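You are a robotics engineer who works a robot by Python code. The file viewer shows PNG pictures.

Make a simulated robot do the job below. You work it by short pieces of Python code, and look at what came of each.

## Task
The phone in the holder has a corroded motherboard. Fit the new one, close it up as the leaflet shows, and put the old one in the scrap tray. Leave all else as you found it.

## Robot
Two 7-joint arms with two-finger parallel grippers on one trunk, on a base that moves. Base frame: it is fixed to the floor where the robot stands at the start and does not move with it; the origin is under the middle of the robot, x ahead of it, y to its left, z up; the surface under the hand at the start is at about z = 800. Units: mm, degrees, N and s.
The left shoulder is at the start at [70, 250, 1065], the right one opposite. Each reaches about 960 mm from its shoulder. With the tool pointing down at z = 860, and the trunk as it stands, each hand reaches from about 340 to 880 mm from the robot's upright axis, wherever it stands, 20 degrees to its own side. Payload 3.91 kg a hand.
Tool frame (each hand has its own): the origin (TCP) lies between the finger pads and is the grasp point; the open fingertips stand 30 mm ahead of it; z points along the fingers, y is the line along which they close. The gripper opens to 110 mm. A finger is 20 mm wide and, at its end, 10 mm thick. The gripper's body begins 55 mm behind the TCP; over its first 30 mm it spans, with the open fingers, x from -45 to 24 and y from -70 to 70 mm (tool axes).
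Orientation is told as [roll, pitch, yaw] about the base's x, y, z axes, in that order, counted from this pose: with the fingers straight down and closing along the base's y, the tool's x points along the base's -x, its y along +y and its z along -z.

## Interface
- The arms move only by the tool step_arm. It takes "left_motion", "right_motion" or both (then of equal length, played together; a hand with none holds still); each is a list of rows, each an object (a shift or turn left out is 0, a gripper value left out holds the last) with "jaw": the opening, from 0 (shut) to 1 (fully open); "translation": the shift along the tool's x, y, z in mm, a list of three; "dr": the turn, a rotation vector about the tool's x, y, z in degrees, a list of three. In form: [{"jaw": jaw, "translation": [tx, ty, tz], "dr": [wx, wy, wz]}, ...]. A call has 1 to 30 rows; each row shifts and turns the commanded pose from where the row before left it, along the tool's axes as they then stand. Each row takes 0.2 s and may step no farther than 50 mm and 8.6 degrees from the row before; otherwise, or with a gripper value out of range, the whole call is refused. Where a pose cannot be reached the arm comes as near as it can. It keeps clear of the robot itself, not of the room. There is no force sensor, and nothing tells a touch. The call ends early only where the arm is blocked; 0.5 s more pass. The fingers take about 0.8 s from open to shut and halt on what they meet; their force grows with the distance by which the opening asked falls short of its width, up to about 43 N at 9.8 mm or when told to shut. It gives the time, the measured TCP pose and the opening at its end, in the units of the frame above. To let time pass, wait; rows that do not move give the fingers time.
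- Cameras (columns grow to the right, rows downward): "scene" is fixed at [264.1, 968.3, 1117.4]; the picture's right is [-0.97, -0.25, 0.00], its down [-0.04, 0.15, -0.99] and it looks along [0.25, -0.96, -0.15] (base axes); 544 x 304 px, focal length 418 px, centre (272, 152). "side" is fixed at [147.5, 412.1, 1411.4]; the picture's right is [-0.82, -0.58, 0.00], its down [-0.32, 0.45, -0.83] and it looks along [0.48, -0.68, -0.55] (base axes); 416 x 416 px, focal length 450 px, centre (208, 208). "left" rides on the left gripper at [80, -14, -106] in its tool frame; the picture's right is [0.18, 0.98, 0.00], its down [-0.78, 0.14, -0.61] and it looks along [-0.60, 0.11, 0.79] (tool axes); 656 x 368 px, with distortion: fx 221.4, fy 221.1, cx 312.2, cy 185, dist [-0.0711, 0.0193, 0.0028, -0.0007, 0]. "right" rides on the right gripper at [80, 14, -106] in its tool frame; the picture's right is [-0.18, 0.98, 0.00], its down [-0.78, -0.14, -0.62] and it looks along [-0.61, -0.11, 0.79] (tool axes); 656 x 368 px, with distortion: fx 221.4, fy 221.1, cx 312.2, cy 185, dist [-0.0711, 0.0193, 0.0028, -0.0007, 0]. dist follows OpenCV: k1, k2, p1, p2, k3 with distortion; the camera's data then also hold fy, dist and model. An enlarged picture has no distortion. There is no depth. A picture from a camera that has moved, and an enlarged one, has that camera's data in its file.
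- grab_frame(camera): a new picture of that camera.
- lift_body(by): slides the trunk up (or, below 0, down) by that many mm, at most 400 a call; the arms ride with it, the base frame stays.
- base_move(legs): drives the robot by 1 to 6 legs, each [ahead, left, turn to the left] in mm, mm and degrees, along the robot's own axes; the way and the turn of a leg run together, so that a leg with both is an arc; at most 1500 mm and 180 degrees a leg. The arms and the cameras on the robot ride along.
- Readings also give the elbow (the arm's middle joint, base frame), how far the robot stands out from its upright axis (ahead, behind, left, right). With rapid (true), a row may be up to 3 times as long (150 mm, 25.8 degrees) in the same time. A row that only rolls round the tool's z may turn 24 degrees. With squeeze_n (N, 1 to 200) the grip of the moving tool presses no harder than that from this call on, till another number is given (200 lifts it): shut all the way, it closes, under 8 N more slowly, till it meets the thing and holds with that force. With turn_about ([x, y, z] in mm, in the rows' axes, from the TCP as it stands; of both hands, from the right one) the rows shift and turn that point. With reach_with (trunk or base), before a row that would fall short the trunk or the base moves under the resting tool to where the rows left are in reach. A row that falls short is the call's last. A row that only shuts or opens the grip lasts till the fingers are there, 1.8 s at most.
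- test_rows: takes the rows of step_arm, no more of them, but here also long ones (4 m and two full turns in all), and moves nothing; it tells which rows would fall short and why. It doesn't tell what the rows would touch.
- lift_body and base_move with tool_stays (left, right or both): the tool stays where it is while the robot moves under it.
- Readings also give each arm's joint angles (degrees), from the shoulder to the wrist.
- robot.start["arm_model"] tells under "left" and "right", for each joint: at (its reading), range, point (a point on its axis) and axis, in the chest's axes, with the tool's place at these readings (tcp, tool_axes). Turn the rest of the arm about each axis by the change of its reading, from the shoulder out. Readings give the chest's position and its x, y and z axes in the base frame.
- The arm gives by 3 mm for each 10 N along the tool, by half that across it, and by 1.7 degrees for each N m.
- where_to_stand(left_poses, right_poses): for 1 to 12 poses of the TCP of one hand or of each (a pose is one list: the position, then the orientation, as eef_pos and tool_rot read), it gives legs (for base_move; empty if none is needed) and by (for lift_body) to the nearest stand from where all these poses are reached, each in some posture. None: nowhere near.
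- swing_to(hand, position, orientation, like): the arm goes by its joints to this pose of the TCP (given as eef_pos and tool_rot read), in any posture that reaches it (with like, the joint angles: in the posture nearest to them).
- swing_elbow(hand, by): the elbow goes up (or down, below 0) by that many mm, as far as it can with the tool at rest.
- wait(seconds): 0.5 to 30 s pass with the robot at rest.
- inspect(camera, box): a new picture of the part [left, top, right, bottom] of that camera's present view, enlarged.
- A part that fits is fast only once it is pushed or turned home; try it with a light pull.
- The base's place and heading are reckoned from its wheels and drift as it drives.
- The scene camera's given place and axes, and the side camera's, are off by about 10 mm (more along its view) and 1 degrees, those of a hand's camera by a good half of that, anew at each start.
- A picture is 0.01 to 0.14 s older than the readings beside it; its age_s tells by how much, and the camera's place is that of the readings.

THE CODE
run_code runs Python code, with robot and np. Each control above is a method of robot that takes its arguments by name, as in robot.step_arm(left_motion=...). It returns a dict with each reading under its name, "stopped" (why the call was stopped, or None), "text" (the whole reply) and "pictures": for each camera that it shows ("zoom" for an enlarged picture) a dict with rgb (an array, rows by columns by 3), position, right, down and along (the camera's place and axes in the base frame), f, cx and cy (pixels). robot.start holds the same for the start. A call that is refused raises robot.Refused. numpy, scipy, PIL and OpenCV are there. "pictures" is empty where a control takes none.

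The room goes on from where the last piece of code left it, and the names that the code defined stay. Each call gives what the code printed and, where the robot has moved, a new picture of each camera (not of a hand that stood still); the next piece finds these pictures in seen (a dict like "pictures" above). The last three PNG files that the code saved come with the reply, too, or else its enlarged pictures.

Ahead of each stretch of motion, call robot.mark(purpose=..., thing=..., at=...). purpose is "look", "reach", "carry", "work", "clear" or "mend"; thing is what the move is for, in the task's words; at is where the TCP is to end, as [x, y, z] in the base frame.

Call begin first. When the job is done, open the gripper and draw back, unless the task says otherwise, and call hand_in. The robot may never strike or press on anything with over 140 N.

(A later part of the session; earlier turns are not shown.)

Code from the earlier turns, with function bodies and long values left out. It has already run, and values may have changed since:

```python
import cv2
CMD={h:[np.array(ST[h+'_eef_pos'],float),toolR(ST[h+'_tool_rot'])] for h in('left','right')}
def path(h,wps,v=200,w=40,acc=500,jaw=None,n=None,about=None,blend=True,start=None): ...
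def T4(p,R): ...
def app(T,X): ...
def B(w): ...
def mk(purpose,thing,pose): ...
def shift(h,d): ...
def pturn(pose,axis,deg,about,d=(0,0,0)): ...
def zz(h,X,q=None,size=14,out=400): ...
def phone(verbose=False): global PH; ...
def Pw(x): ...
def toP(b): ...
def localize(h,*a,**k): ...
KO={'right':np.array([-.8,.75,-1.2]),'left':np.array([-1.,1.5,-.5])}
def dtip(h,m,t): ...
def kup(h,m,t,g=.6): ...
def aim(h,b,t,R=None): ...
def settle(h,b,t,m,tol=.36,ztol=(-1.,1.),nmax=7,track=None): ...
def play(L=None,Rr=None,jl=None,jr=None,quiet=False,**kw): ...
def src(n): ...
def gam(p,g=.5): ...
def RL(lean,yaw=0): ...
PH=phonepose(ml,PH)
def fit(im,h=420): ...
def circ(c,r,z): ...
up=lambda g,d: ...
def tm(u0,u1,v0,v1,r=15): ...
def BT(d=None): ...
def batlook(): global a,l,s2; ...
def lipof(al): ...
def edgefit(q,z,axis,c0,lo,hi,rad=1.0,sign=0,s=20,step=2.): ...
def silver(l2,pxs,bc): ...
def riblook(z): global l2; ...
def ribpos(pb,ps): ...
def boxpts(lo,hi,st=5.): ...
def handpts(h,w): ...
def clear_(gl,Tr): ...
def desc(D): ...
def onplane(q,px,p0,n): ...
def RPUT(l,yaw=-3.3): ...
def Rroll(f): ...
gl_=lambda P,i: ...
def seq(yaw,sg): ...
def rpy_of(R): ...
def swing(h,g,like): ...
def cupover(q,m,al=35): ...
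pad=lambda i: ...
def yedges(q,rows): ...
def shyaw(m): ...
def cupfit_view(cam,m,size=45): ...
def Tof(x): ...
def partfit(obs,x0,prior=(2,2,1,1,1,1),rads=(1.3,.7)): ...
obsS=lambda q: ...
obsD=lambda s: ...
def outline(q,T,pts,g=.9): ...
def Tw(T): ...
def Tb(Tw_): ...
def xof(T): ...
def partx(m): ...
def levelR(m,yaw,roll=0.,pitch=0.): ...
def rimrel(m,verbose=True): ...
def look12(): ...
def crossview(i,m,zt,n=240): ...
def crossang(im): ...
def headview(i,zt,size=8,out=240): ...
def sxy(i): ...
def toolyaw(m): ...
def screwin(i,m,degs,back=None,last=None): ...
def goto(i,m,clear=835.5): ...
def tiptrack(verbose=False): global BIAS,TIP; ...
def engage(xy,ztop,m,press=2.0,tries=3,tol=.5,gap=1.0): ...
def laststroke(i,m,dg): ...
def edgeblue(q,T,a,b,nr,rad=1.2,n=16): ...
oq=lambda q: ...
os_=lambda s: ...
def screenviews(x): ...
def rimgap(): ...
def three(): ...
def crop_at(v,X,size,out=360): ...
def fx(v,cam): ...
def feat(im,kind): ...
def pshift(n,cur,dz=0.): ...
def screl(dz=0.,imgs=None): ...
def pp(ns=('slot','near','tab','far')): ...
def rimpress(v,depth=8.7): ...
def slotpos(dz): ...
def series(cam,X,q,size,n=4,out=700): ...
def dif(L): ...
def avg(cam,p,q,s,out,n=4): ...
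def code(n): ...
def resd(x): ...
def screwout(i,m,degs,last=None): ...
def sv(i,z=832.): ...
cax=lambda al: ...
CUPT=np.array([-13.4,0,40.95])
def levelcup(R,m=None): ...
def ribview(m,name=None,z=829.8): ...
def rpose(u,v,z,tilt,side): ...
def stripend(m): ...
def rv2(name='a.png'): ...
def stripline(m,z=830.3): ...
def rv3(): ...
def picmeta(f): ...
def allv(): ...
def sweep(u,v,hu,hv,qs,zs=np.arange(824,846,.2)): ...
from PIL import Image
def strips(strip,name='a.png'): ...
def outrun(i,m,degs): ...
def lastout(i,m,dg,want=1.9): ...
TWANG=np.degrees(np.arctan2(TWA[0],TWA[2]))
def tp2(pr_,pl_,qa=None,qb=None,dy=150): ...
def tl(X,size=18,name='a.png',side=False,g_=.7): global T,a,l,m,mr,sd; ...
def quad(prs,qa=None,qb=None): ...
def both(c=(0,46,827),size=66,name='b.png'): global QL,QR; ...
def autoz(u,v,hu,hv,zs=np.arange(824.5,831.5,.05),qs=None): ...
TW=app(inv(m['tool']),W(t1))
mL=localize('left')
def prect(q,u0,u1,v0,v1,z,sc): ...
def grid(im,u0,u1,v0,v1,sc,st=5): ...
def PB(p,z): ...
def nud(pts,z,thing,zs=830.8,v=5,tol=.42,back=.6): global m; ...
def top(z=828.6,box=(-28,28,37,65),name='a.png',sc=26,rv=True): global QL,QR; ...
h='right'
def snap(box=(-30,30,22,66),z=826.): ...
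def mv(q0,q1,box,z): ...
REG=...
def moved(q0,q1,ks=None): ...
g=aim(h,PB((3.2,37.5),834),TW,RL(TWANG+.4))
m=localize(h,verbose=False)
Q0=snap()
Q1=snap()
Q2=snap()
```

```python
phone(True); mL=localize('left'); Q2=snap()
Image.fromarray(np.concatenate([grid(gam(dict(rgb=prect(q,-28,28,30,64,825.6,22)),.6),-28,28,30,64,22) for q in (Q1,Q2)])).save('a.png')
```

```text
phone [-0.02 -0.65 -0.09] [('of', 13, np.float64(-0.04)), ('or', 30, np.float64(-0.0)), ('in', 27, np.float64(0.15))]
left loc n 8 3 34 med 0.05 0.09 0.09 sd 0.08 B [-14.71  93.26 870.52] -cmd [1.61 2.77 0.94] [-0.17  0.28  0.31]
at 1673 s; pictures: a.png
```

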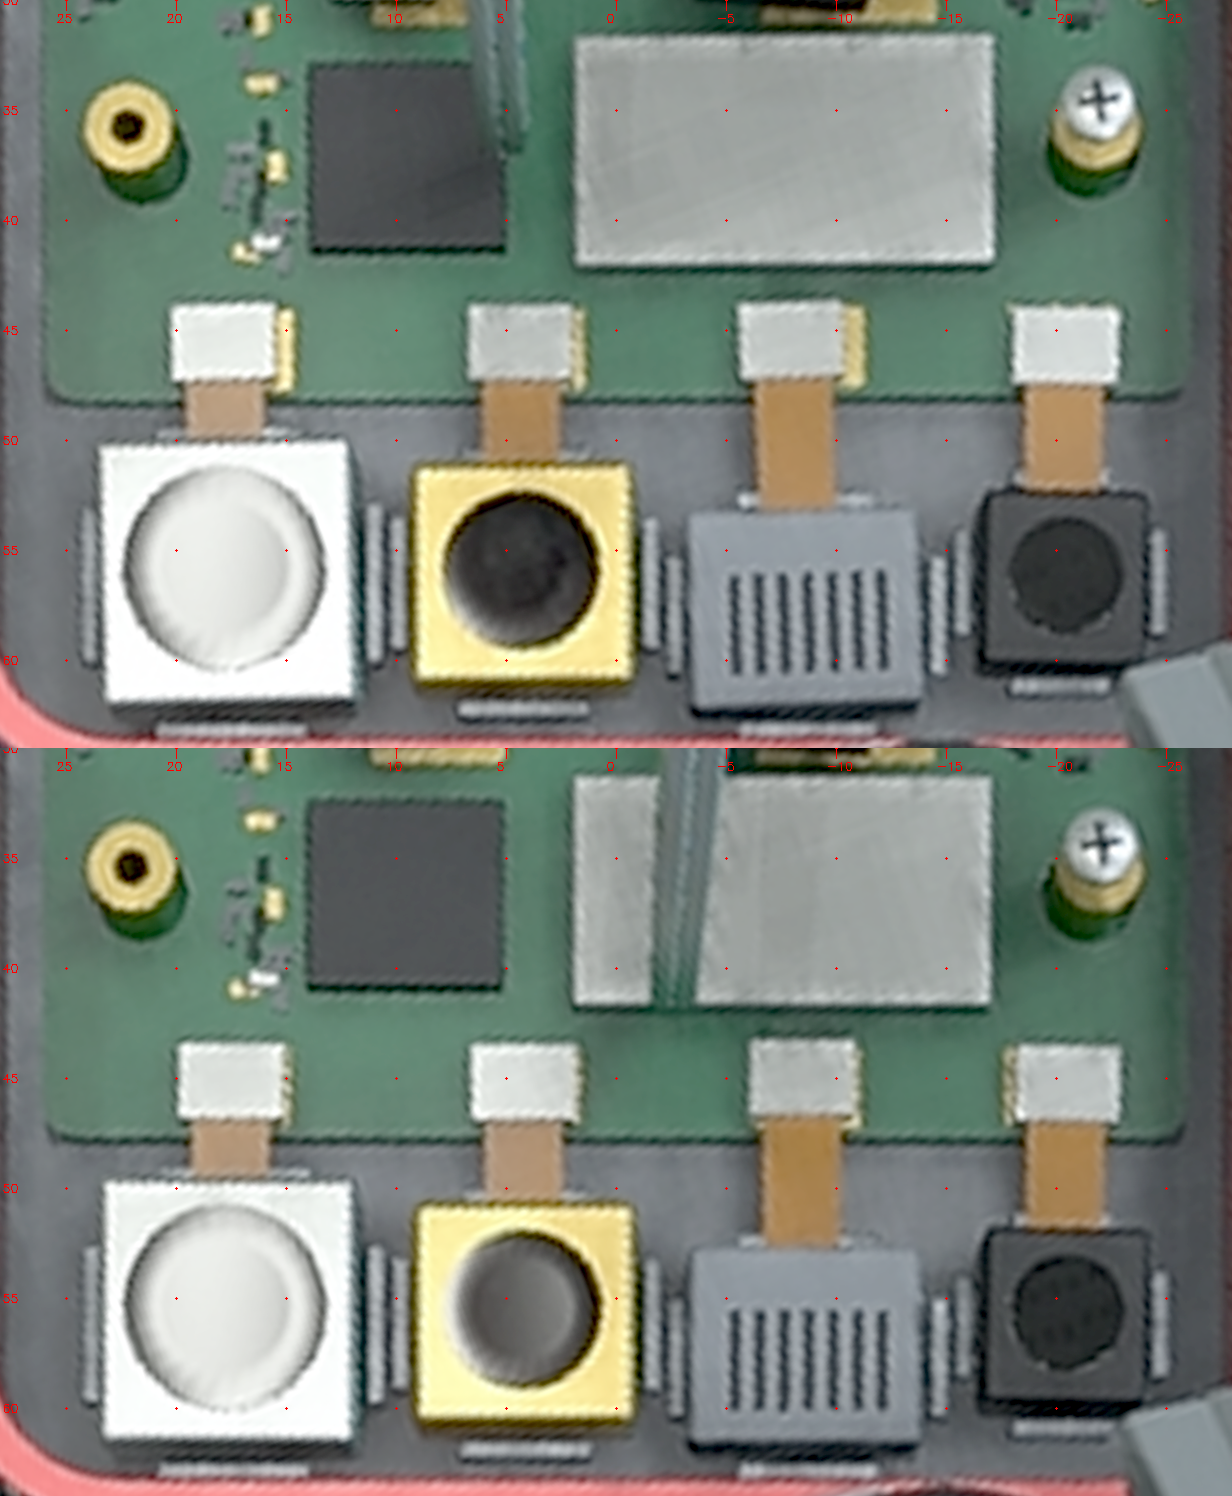

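```python
h='right'
def press(p,zt,thing,depth=4.2,zs=None,tol=.55):
    global m
    zs=zs or zt+2.6; x=PB(p,zt); cur=B(app(m['tool'],TW)); mk('mend',thing,aim(h,x,TW))
    play(Rr=path(h,[aim(h,[x[0],x[1],zs],TW)],v=25,acc=120),quiet=True); m=localize(h,verbose=False)
    m,e,n=settle(h,[x[0],x[1],zs],TW,m,tol,(-1.2,1.2),nmax=2)
    g0=aim(h,[x[0],x[1],zt+.5],TW); g=aim(h,[x[0],x[1],zt-depth],TW); play(Rr=[g0]+path(h,[g],v=8,acc=50,start=g0)+[g],quiet=True); m=localize(h,verbose=False)
    t=toP(B(app(m['tool'],TW))); print(thing,t.round(2),'lag',(dtip(h,m,TW)-KO[h]).round(2))
    play(Rr=path(h,[aim(h,[x[0],x[1],zs],TW)],v=16,acc=90),quiet=True); m=localize(h,verbose=False); kup(h,m,TW,.5)
Q0=snap()
press((-5,37),826.9,'new motherboard')
for n_,u in (('gold camera',3.9),('silver camera',17.2),('earpiece',-8.85),('black camera',-20.45)): press((u,45.1),826.5,n_,zs=829.4)
Q1=snap(); moved(Q0,Q1)
QL=avg('left',Pw([0,-10,827]),mL,130,1400,2); Image.fromarray(grid(gam(dict(rgb=prect(QL,-30,30,-66,50,828.8,13)),.6),-30,30,-66,50,13,10)).save('a.png')
Image.fromarray(gam(avg('side',[0,-15,828],None,125,1200,2),.65)).save('b.png')
```

```text
new motherboard [ -4.95  37.49 826.79] lag [0.09 0.46 4.1 ]
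right loc n 12 3 28 med 0.06 0.05 0.21 sd 0.08 B [  3.89  20.71 928.77] -cmd [ 0.63 -1.82  4.28] [-0.07  0.    0.07]
gold camera [  4.16  44.9  826.24] lag [ 0.24 -0.13  3.93]
silver camera [ 17.87  44.83 826.36] lag [ 0.71 -0.31  4.06]
earpiece [ -9.25  45.61 826.21] lag [-0.4   0.56  3.93]
black camera [-19.92  45.64 826.23] lag [0.49 0.56 3.88]
{'frame': ([-0.2, -0.34], 0.93), 'rib': ([-0.15, -0.31], 0.74), 'board n': ([-0.17, -0.22], 0.62), 'board f': ([-0.18, -0.23], 0.92), 'cam1': ([-0.27, -0.3], 0.93), 'cam2': ([-0.27, -0.32], 0.96), 'ear': ([-0.43, -0.1], 0.95), 'cam3': ([-0.19, -0.29], 0.85), 'p1': ([-0.28, -0.32], 0.87), 'p2': ([-0.24, -0.34], 0.9), 'p3': ([-0.41, -0.08], 0.86), 'p4': ([-0.28, -0.31], 0.55)}
at 1695 s; pictures: scene, right, side, a.png, b.png
```

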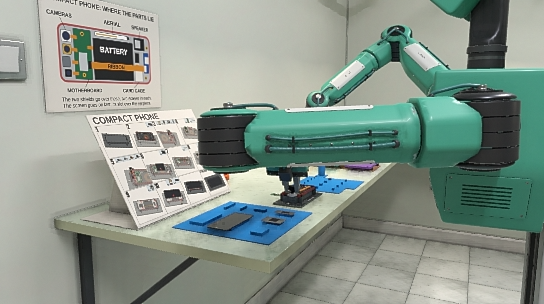

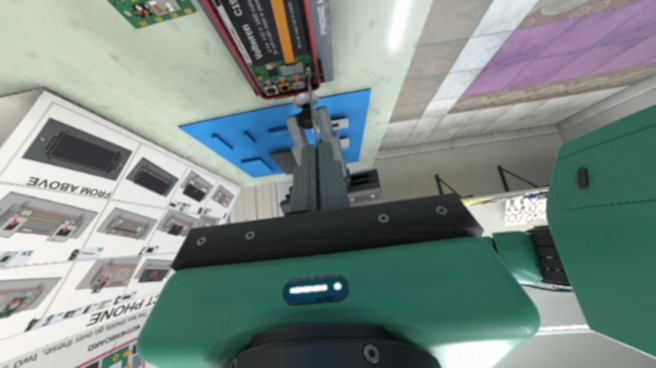

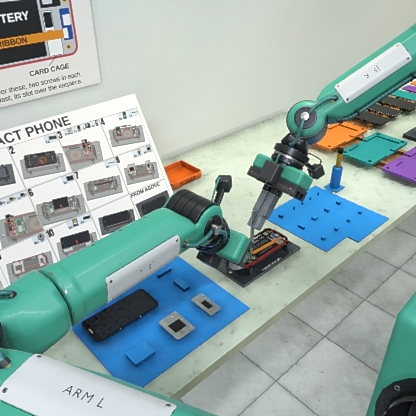

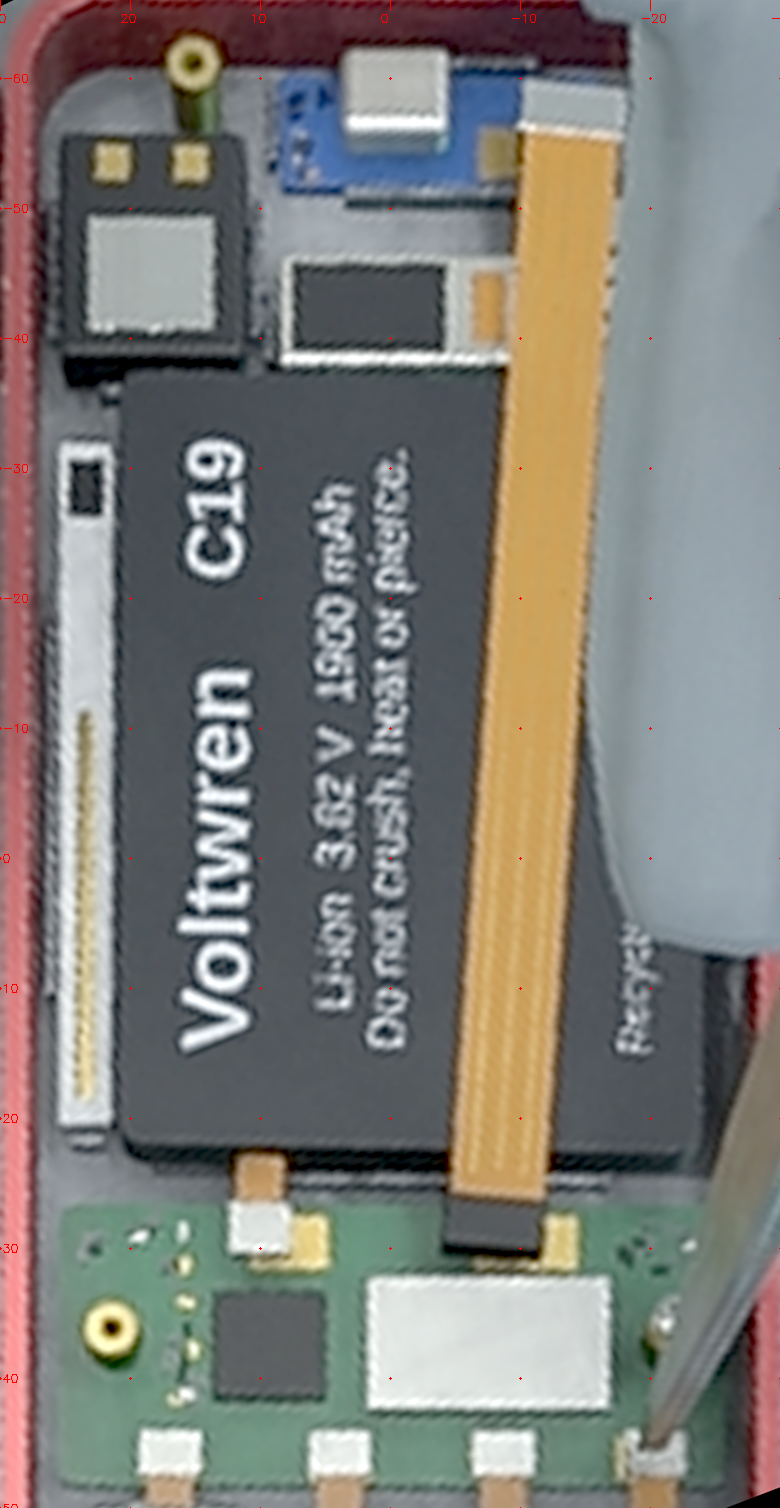

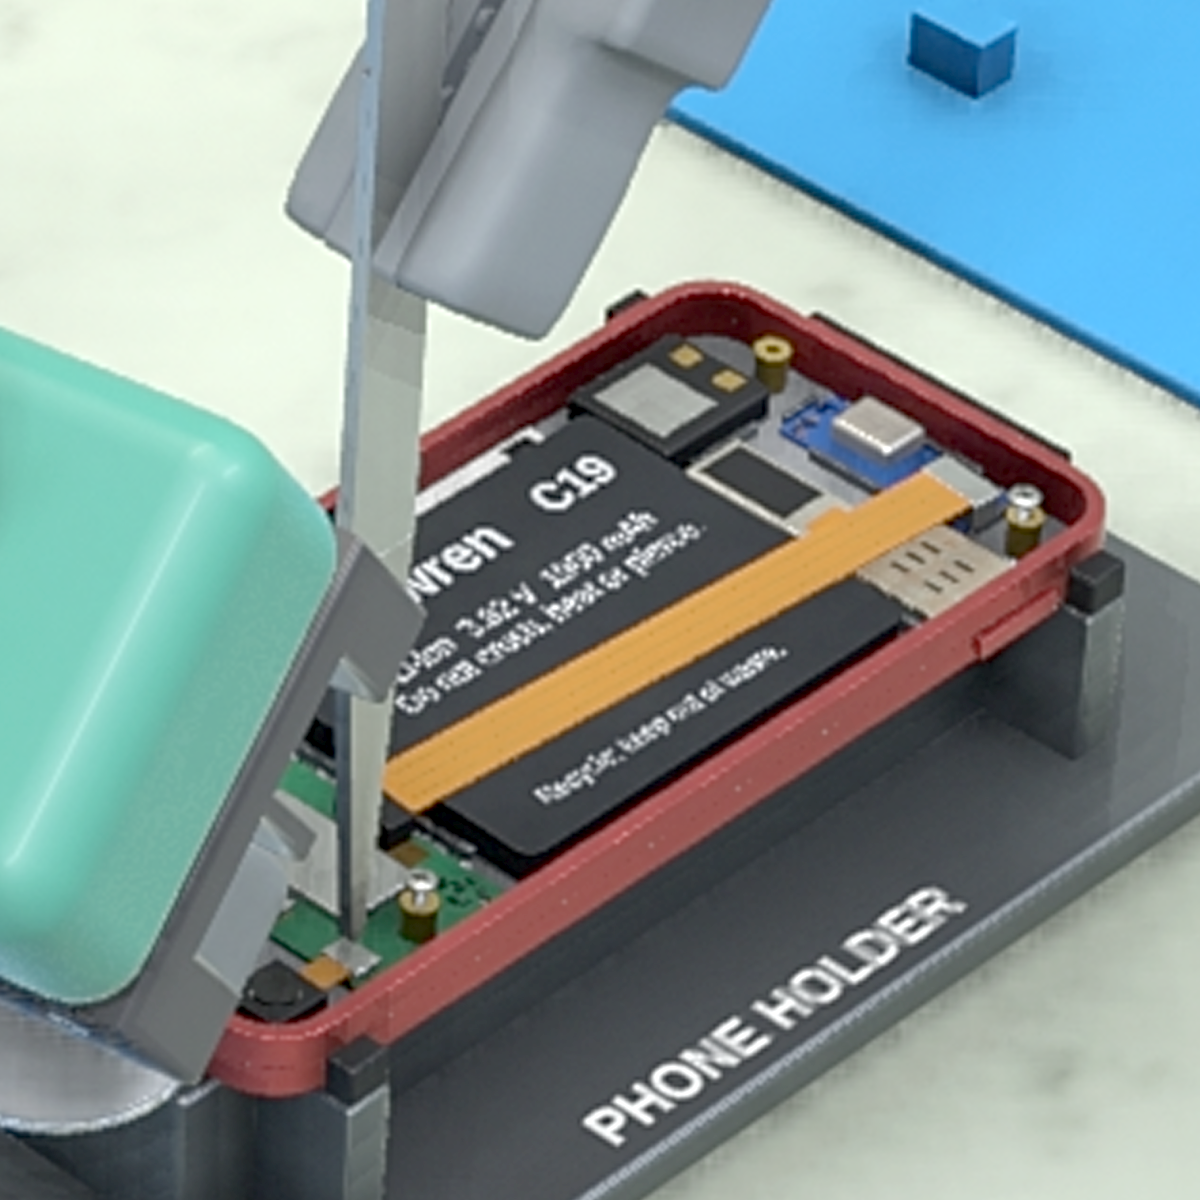

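```python
print(PH); 
mL=localize('left',verbose=False); m=localize('right',verbose=False)
print(toP(B(app(m['tool'],TW))), B(app(mL['tool'],CUPT)))
c=Pw([0,-10,827]); QL=avg('left',c,mL,150,1800,2)
im=grid(gam(dict(rgb=prect(QL,-36,36,-78,60,829.,12)),.6),-36,36,-78,60,12)
Image.fromarray(im).save('a.png')
q=avg('side',Pw([0,-10,828]),None,130,1300,2); Image.fromarray(gam(q,.7)).save('b.png')
q=zz('right',Pw([0,-10,828]),m,130,1300); Image.fromarray(gam(q,.7)).save('c.png')
```

```text
[-0.02488792 -0.64916083 -0.0925696 ]
left loc n 7 4 32 med 0.04 0.08 0.21 sd 0.1 B [-14.54  93.44 870.65] -cmd [1.79 2.95 1.06] [-0.12  0.27  0.37]
[-19.85860603  45.6161255  828.57721155] [-11.6805367   78.74901323 830.24743184]
at 1695 s; pictures: a.png, b.png, c.png
```

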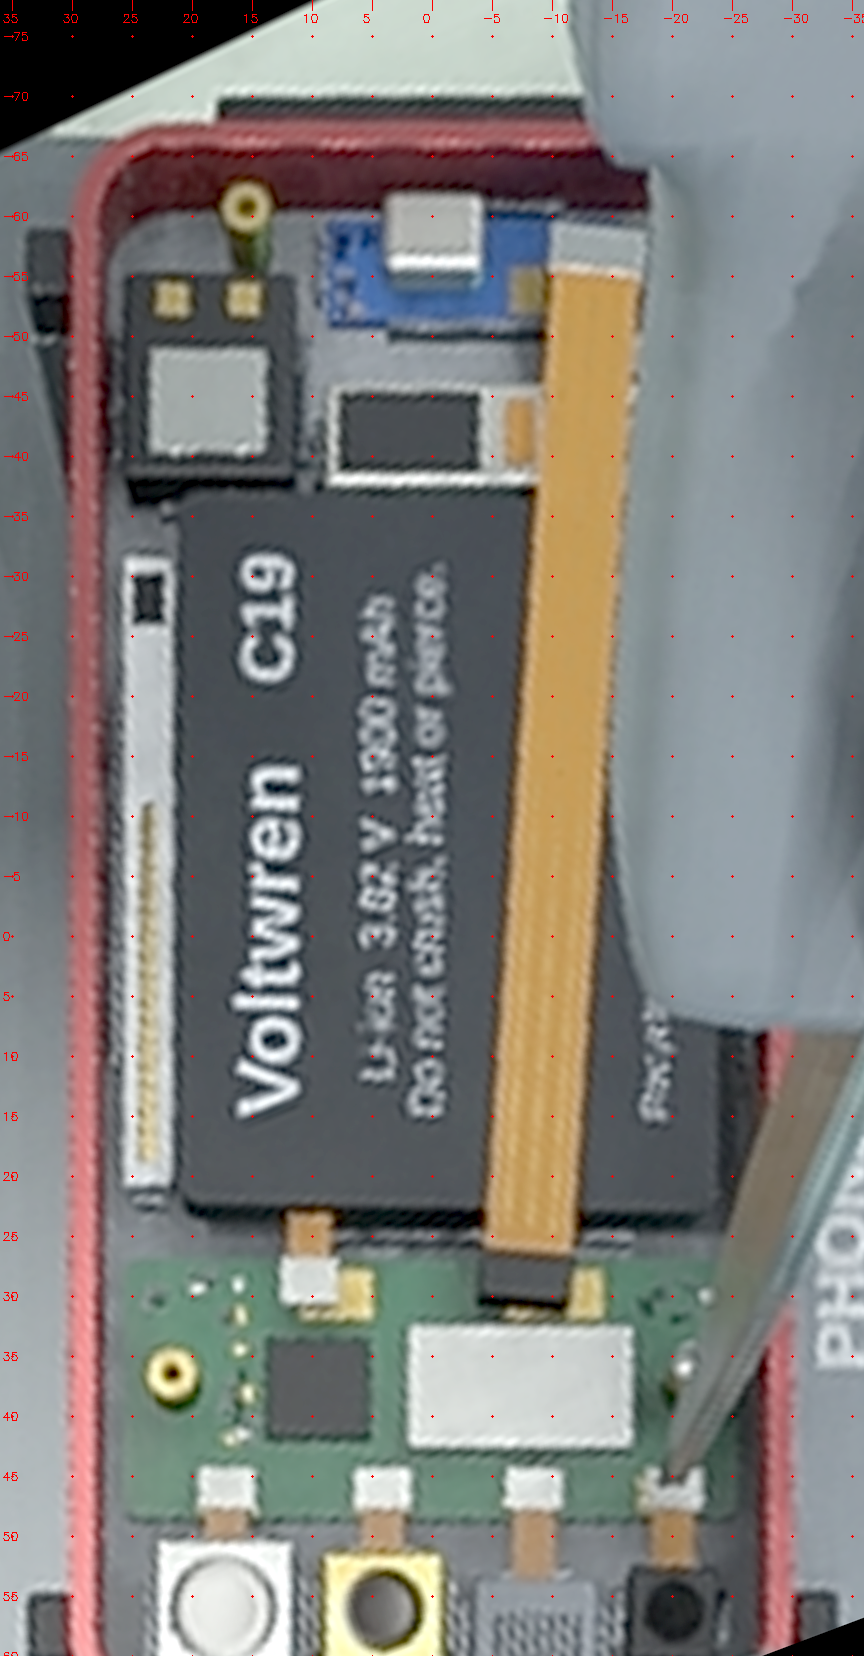

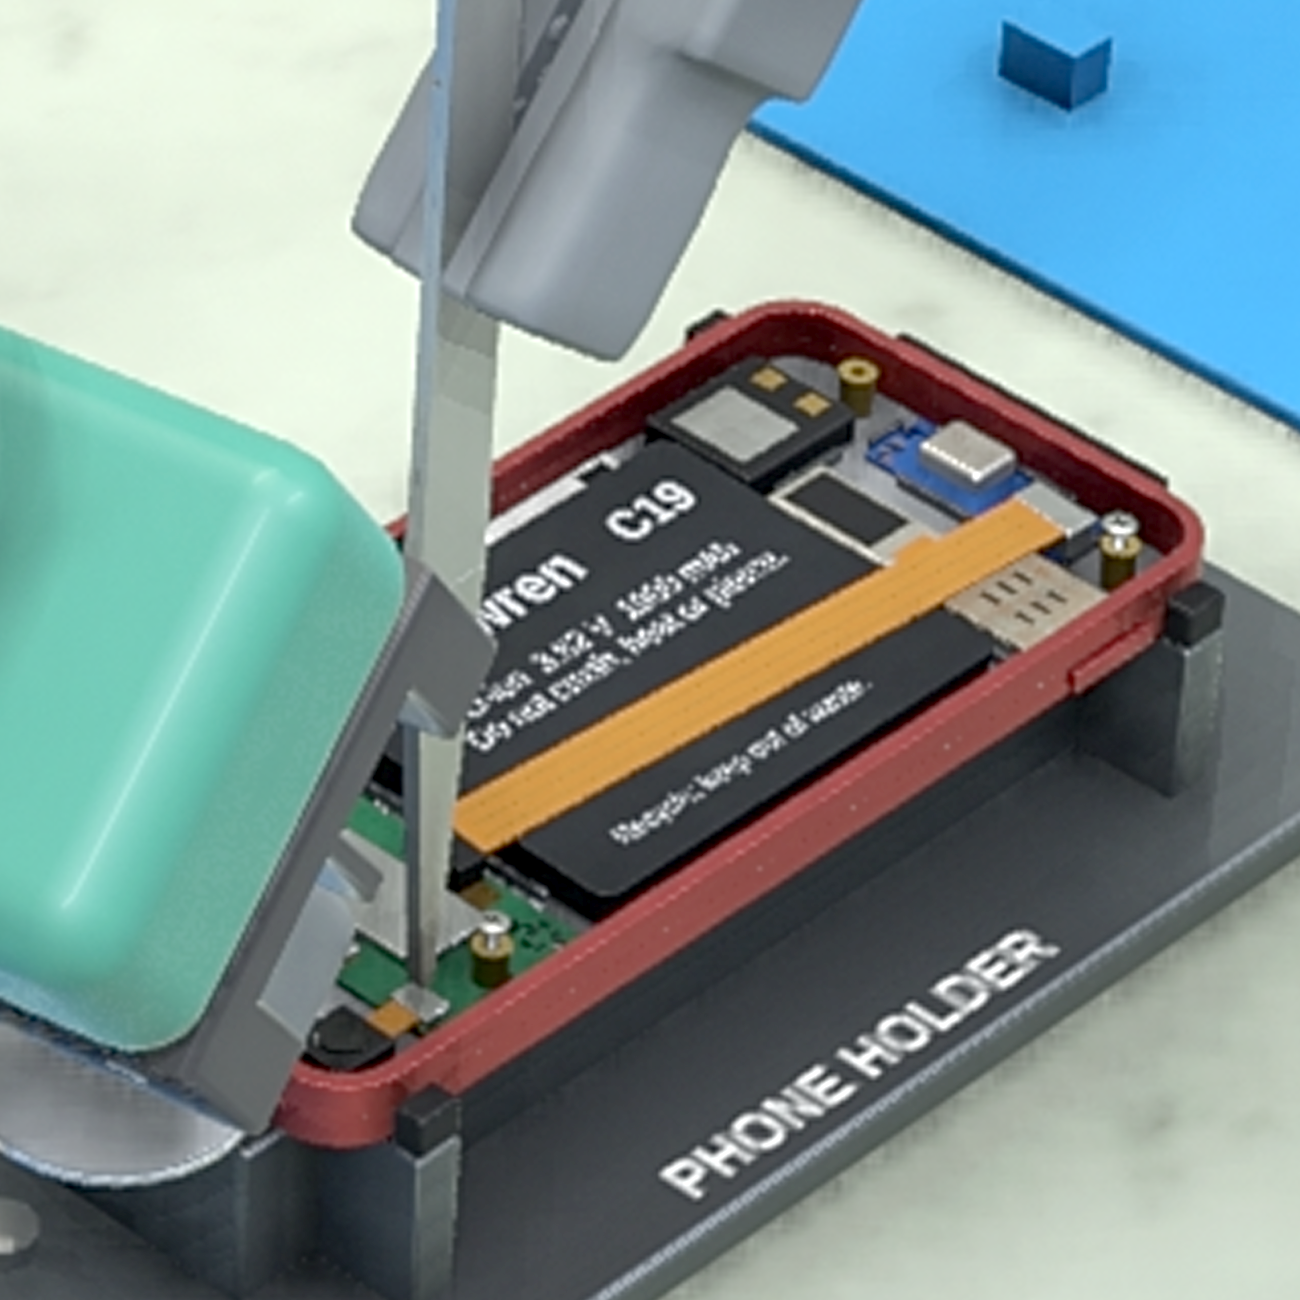

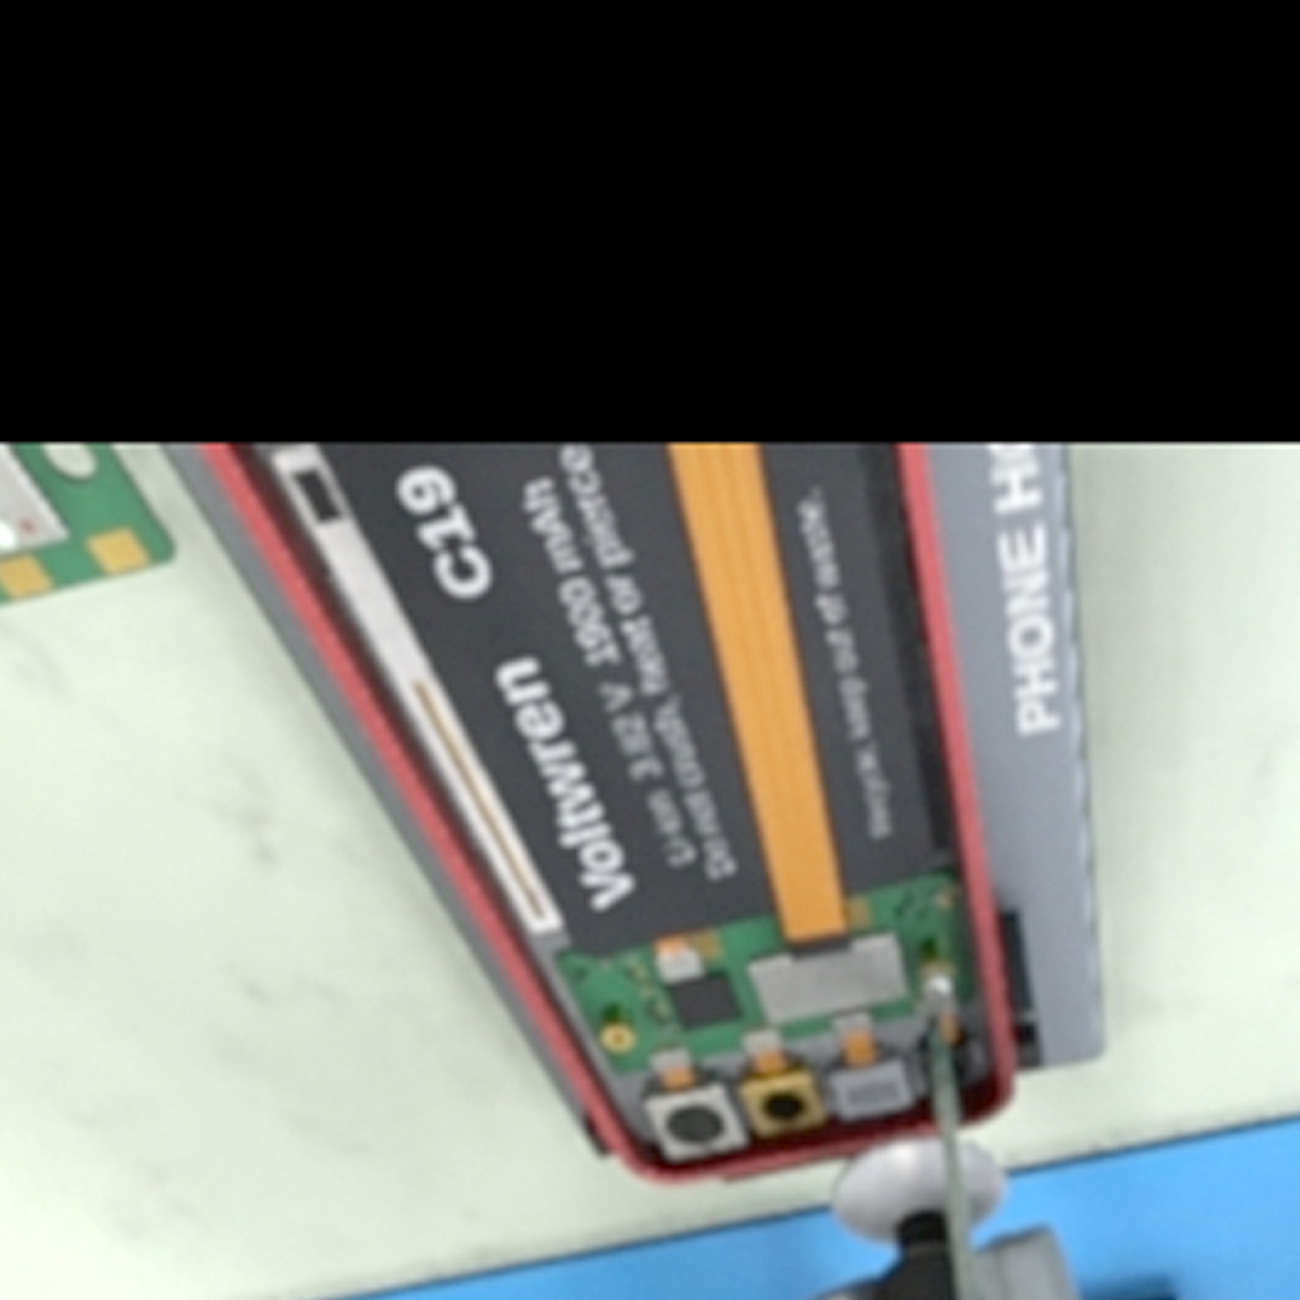

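```python
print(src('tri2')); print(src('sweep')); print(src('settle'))
c=Pw([12,-10,827]); QL=avg('left',c,mL,90,1500,2); QR=avg('right',c,m,90,1500,2); QS=avg('side',c,None,110,1500,2)
def zfit(box,zs=np.arange(824.5,831.6,.25),qs=None):
    qs=qs or (QL,QR); out=[]
    for z in zs:
        A=[cv2.cvtColor(prect(q,*box,z,12),cv2.COLOR_RGB2GRAY).astype(np.float32) for q in qs]
        A=[cv2.GaussianBlur(x,(0,0),3) for x in A]; A=[(x-x.mean())/x.std() for x in A]; out.append((A[0]*A[1]).mean())
    k=int(np.argmax(out)); return zs[k],round(float(out[k]),3)
for nm,b in [('aerial sq',(21.8,25.3,-31,-22)),('aerial gold',(21.8,25.3,-15,-6)),('C19',(9,18,-34,-19)),('Volt',(9,18,3,17)),('recyc',(-20,-16,8,17)),('post3',(18,25,33,40))]: print(nm,zfit(b))
```

```text
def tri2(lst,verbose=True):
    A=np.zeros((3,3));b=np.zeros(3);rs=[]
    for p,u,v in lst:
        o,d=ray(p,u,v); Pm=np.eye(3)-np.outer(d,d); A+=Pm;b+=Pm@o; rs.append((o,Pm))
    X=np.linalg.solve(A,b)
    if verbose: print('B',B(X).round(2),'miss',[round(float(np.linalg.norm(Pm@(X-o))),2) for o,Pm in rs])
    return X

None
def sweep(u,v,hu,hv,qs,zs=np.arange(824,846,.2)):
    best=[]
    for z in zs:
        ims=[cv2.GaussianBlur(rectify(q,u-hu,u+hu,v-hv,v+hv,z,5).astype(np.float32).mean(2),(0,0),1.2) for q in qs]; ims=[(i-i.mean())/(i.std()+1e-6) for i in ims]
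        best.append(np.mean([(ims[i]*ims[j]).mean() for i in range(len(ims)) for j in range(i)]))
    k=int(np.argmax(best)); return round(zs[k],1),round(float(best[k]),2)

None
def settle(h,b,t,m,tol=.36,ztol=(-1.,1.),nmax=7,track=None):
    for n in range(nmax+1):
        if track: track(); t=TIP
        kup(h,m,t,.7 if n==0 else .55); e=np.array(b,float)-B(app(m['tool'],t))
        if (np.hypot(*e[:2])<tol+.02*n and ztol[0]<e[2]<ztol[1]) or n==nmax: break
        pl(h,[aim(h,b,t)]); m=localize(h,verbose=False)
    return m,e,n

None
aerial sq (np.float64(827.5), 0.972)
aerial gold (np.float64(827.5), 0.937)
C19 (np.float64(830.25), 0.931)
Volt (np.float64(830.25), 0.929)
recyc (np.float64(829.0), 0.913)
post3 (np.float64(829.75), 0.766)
at 1695 s; pictures: 20892_zoom.png, 20893_zoom.png, 20894_zoom.png
```

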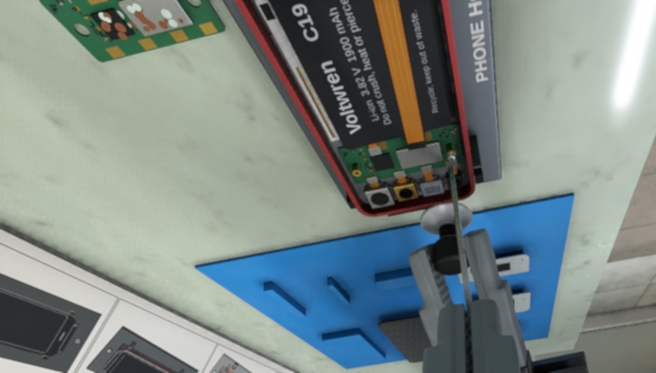

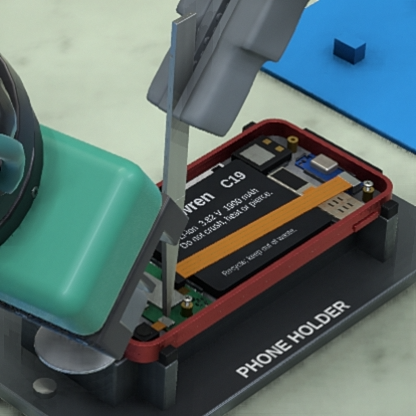

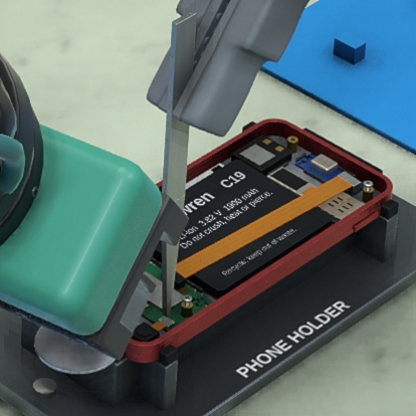

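```python
h='right'
nud([(23.2,-7.5),(18.9,-7.5)],828.35,'battery',zs=832.,v=4)
def full(z=828.8,name='a.png',box=(-30,30,-68,50),sc=14):
    global QL
    c=Pw([(box[0]+box[1])/2,(box[2]+box[3])/2,827]); QL=avg('left',c,mL,max(box[1]-box[0],box[3]-box[2])*1.25,1800,2)
    Image.fromarray(grid(gam(dict(rgb=prect(QL,*box,z,sc)),.6),*box,sc)).save(name)
full()
q=avg('side',Pw([0,-10,828]),None,110,1200,2); Image.fromarray(gam(q,.7)).save('b.png')
q=zz('right',Pw([0,-10,828]),m,120,1200); Image.fromarray(gam(q,.7)).save('c.png')
```

```text
battery from [ 23.18  -7.99 829.07] to [ 19.04  -8.31 828.03] wanted (18.9, -7.5)
at 1703 s; pictures: scene, right, side, a.png, b.png, c.png
```

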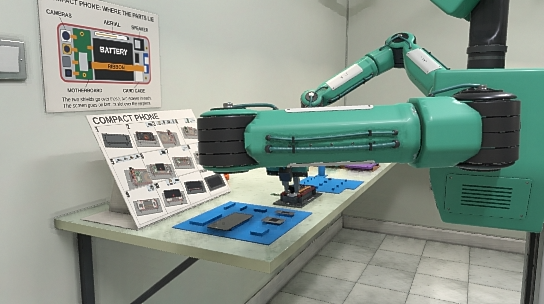

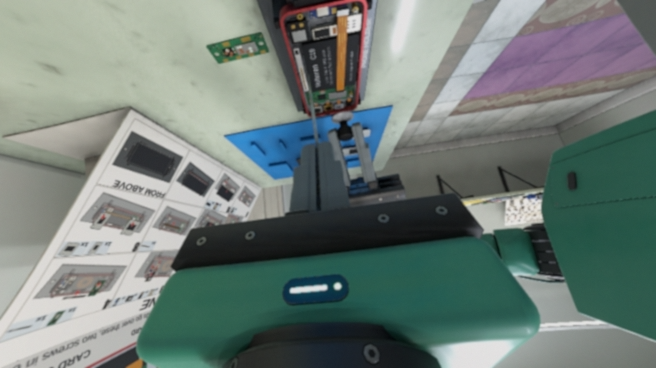

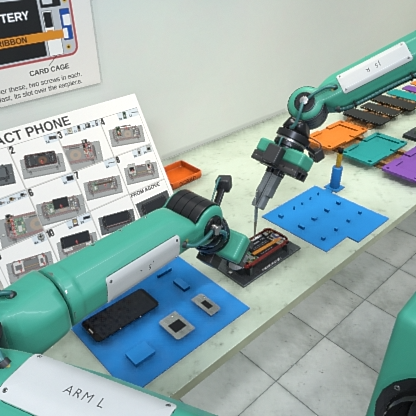

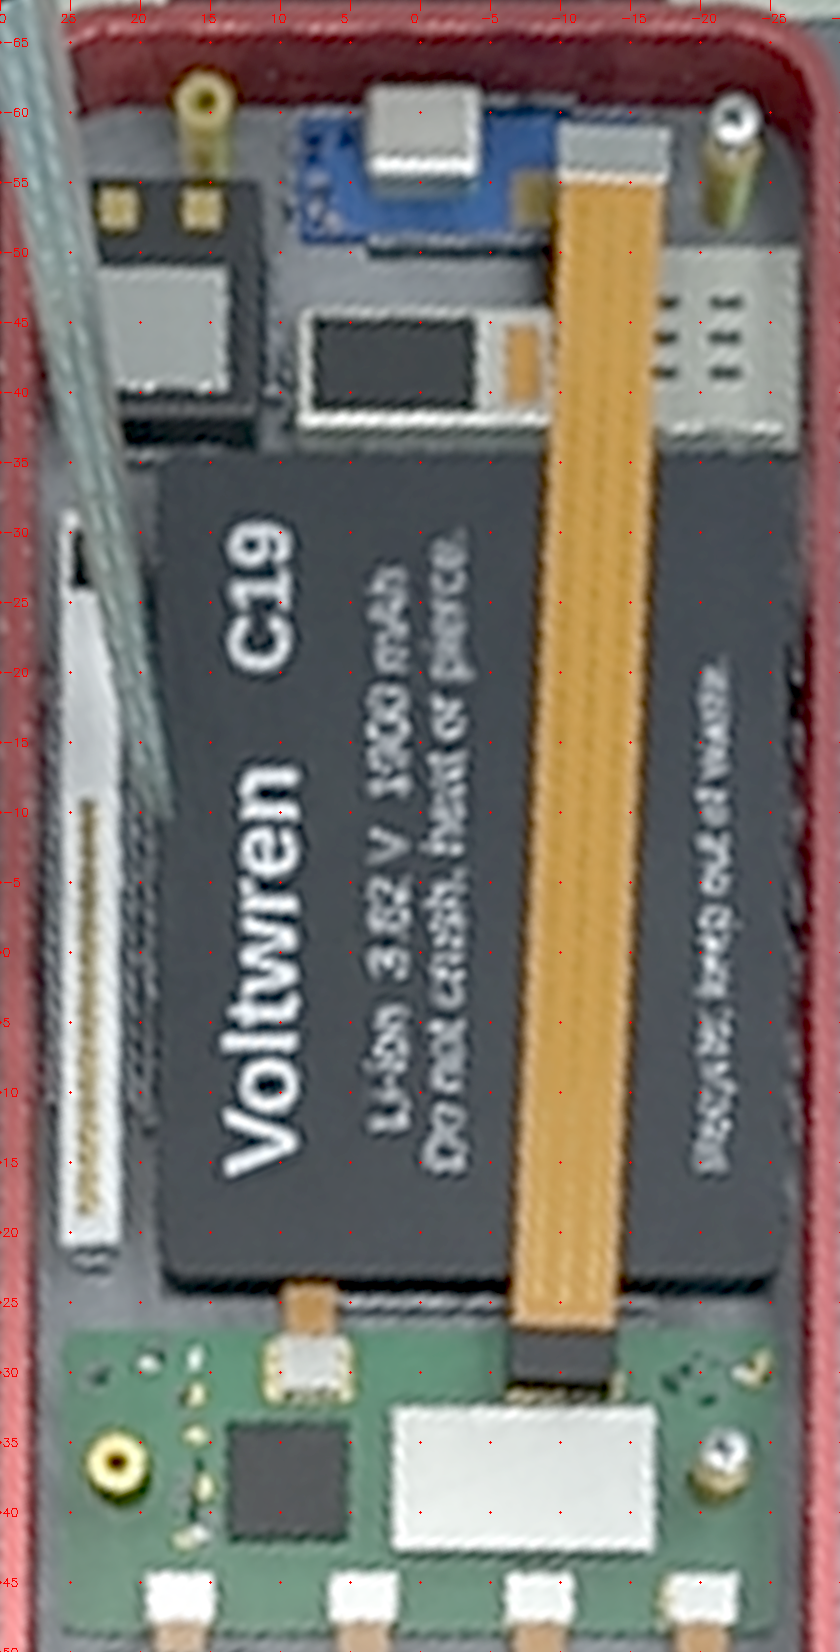

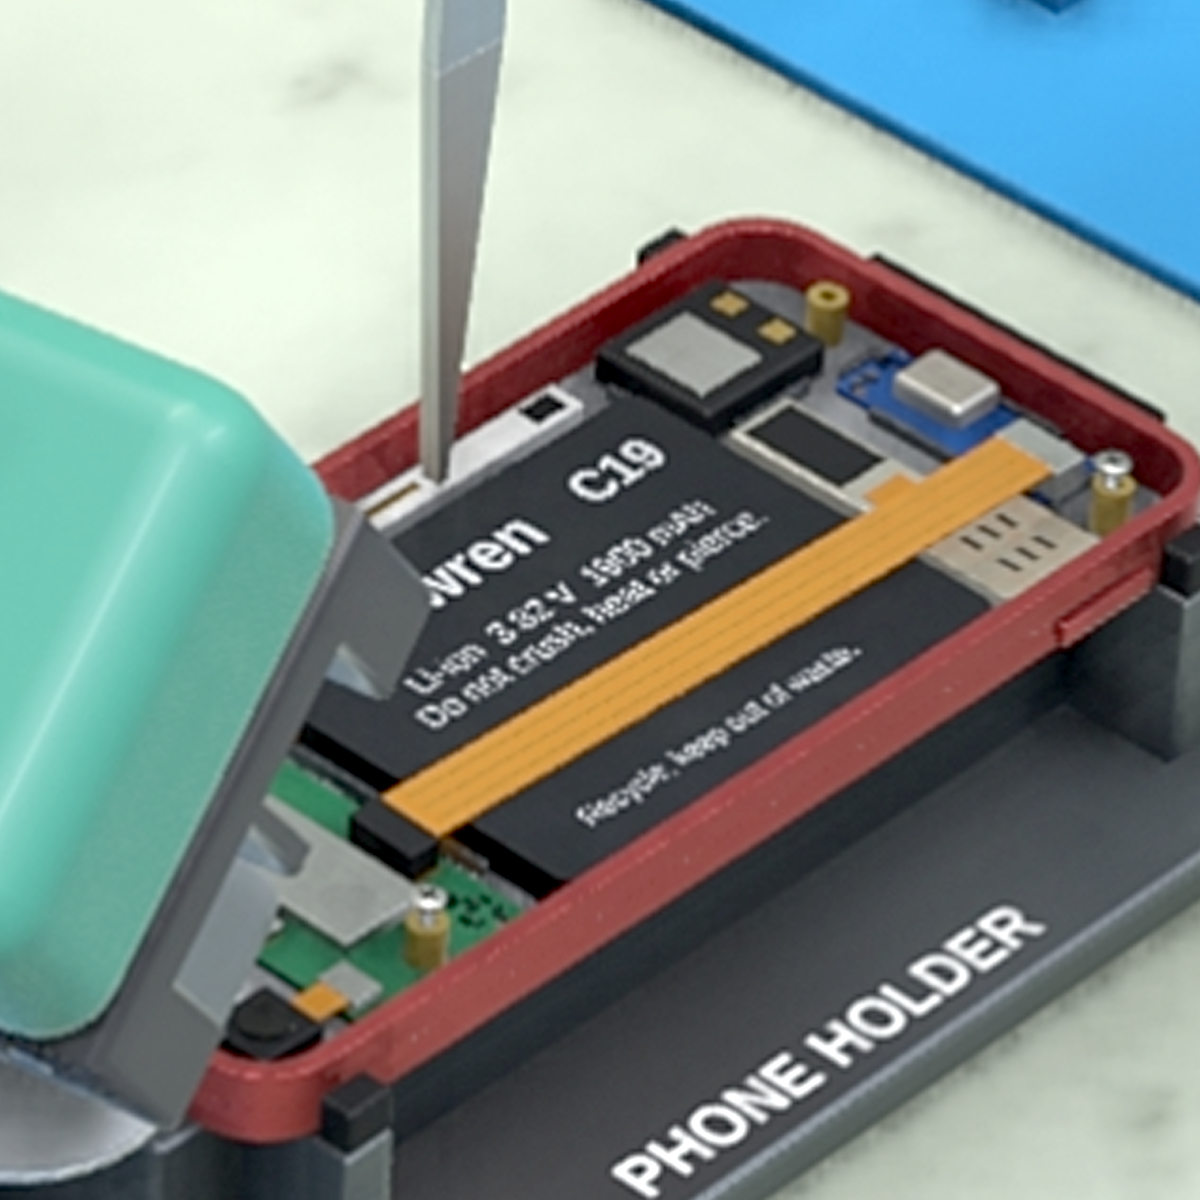

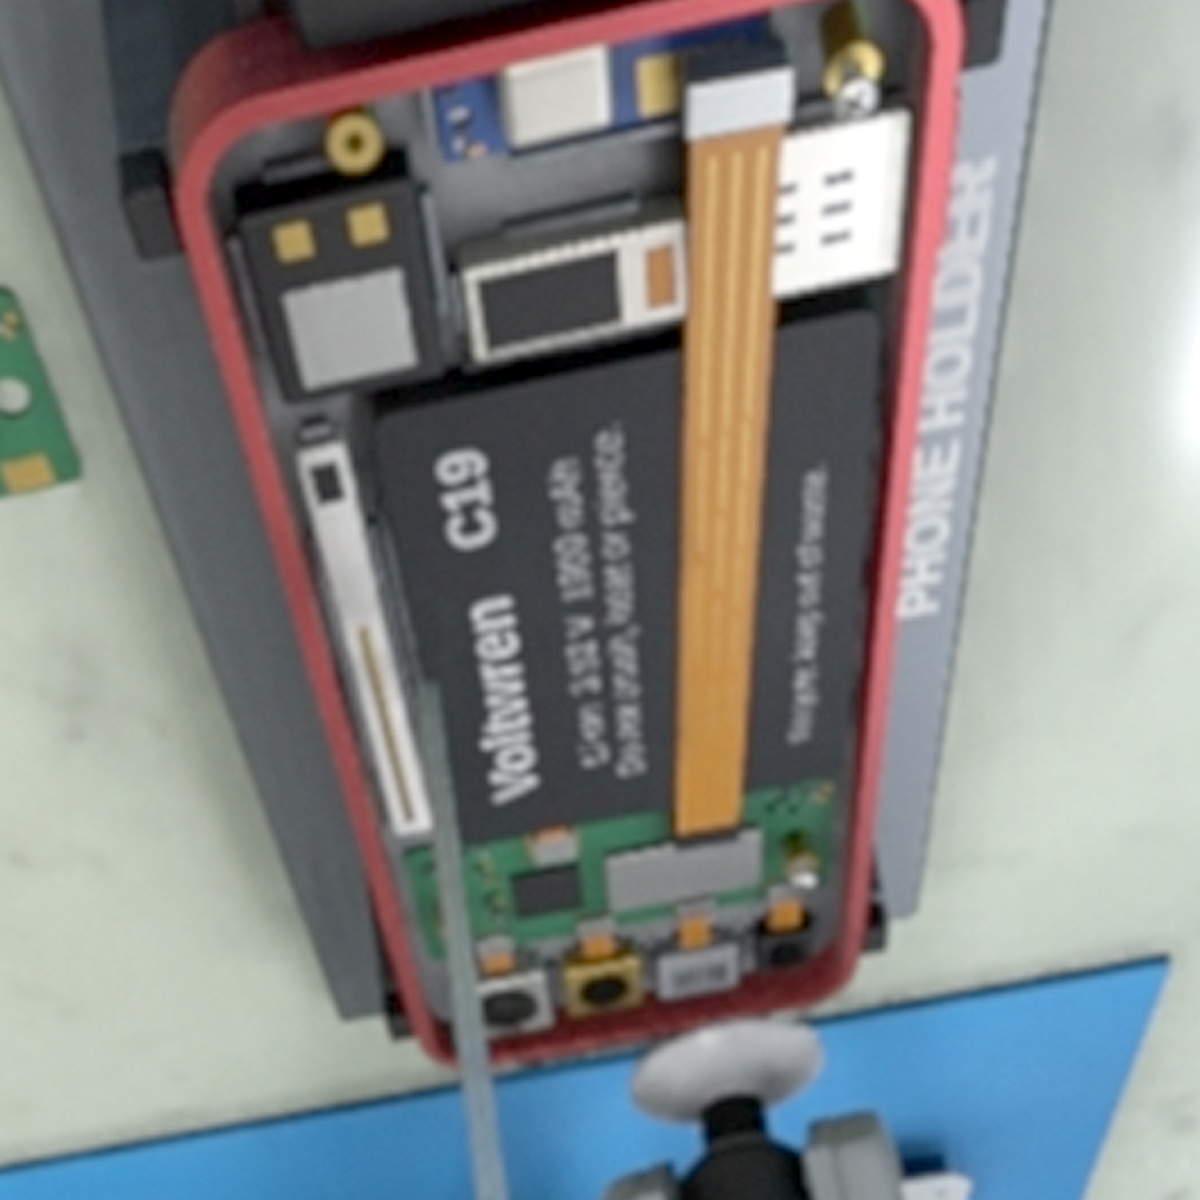

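```python
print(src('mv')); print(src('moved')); print(REG)
c=Pw([0,-10,827]); QL=avg('left',c,mL,140,1800,3); QR=avg('right',c,m,130,1800,2)
for nm,b in [('C19',(8,15,-32,-19)),('Volt',(8,15,3,17)),('recyc',(-23,-18,3,17)),('recyc2',(-23,-18,-22,-8)),('post3',(18,25,33,40)),('bplug',(5.6,10,25,31)),('rplugR',(-18,-10,-58,-52))]: print(nm,zfit(b))
Q0=QL
```

```text
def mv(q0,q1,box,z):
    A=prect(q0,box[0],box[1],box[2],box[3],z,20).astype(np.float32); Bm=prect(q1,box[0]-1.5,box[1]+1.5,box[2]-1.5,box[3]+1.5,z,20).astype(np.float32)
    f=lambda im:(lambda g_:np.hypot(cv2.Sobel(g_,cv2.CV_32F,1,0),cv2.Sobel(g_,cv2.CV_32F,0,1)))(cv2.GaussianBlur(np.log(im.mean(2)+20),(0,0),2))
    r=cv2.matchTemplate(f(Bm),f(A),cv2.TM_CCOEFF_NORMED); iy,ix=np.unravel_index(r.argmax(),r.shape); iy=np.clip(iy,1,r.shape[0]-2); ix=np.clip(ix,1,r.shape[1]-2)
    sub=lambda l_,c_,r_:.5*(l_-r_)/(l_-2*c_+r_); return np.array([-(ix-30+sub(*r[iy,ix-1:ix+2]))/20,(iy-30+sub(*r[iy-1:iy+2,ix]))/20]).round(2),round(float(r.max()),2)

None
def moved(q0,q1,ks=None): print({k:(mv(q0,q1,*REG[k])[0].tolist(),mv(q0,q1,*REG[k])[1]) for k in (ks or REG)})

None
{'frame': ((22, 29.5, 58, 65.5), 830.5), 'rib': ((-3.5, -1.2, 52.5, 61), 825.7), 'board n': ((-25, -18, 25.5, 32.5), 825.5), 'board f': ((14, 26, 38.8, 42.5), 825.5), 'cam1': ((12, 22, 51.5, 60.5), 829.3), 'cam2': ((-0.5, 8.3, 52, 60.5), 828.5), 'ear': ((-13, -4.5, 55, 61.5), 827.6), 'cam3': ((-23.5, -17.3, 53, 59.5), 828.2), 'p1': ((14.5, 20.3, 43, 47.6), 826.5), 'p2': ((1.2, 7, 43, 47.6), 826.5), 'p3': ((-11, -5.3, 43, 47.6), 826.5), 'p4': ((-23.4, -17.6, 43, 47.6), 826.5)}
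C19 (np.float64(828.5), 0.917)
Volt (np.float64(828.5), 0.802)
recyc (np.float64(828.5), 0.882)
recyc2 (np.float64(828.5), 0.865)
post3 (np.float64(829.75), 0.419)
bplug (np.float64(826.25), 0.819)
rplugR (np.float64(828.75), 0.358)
at 1703 s; pictures: 21005_zoom.png, 21006_zoom.png, 21007_zoom.png
```

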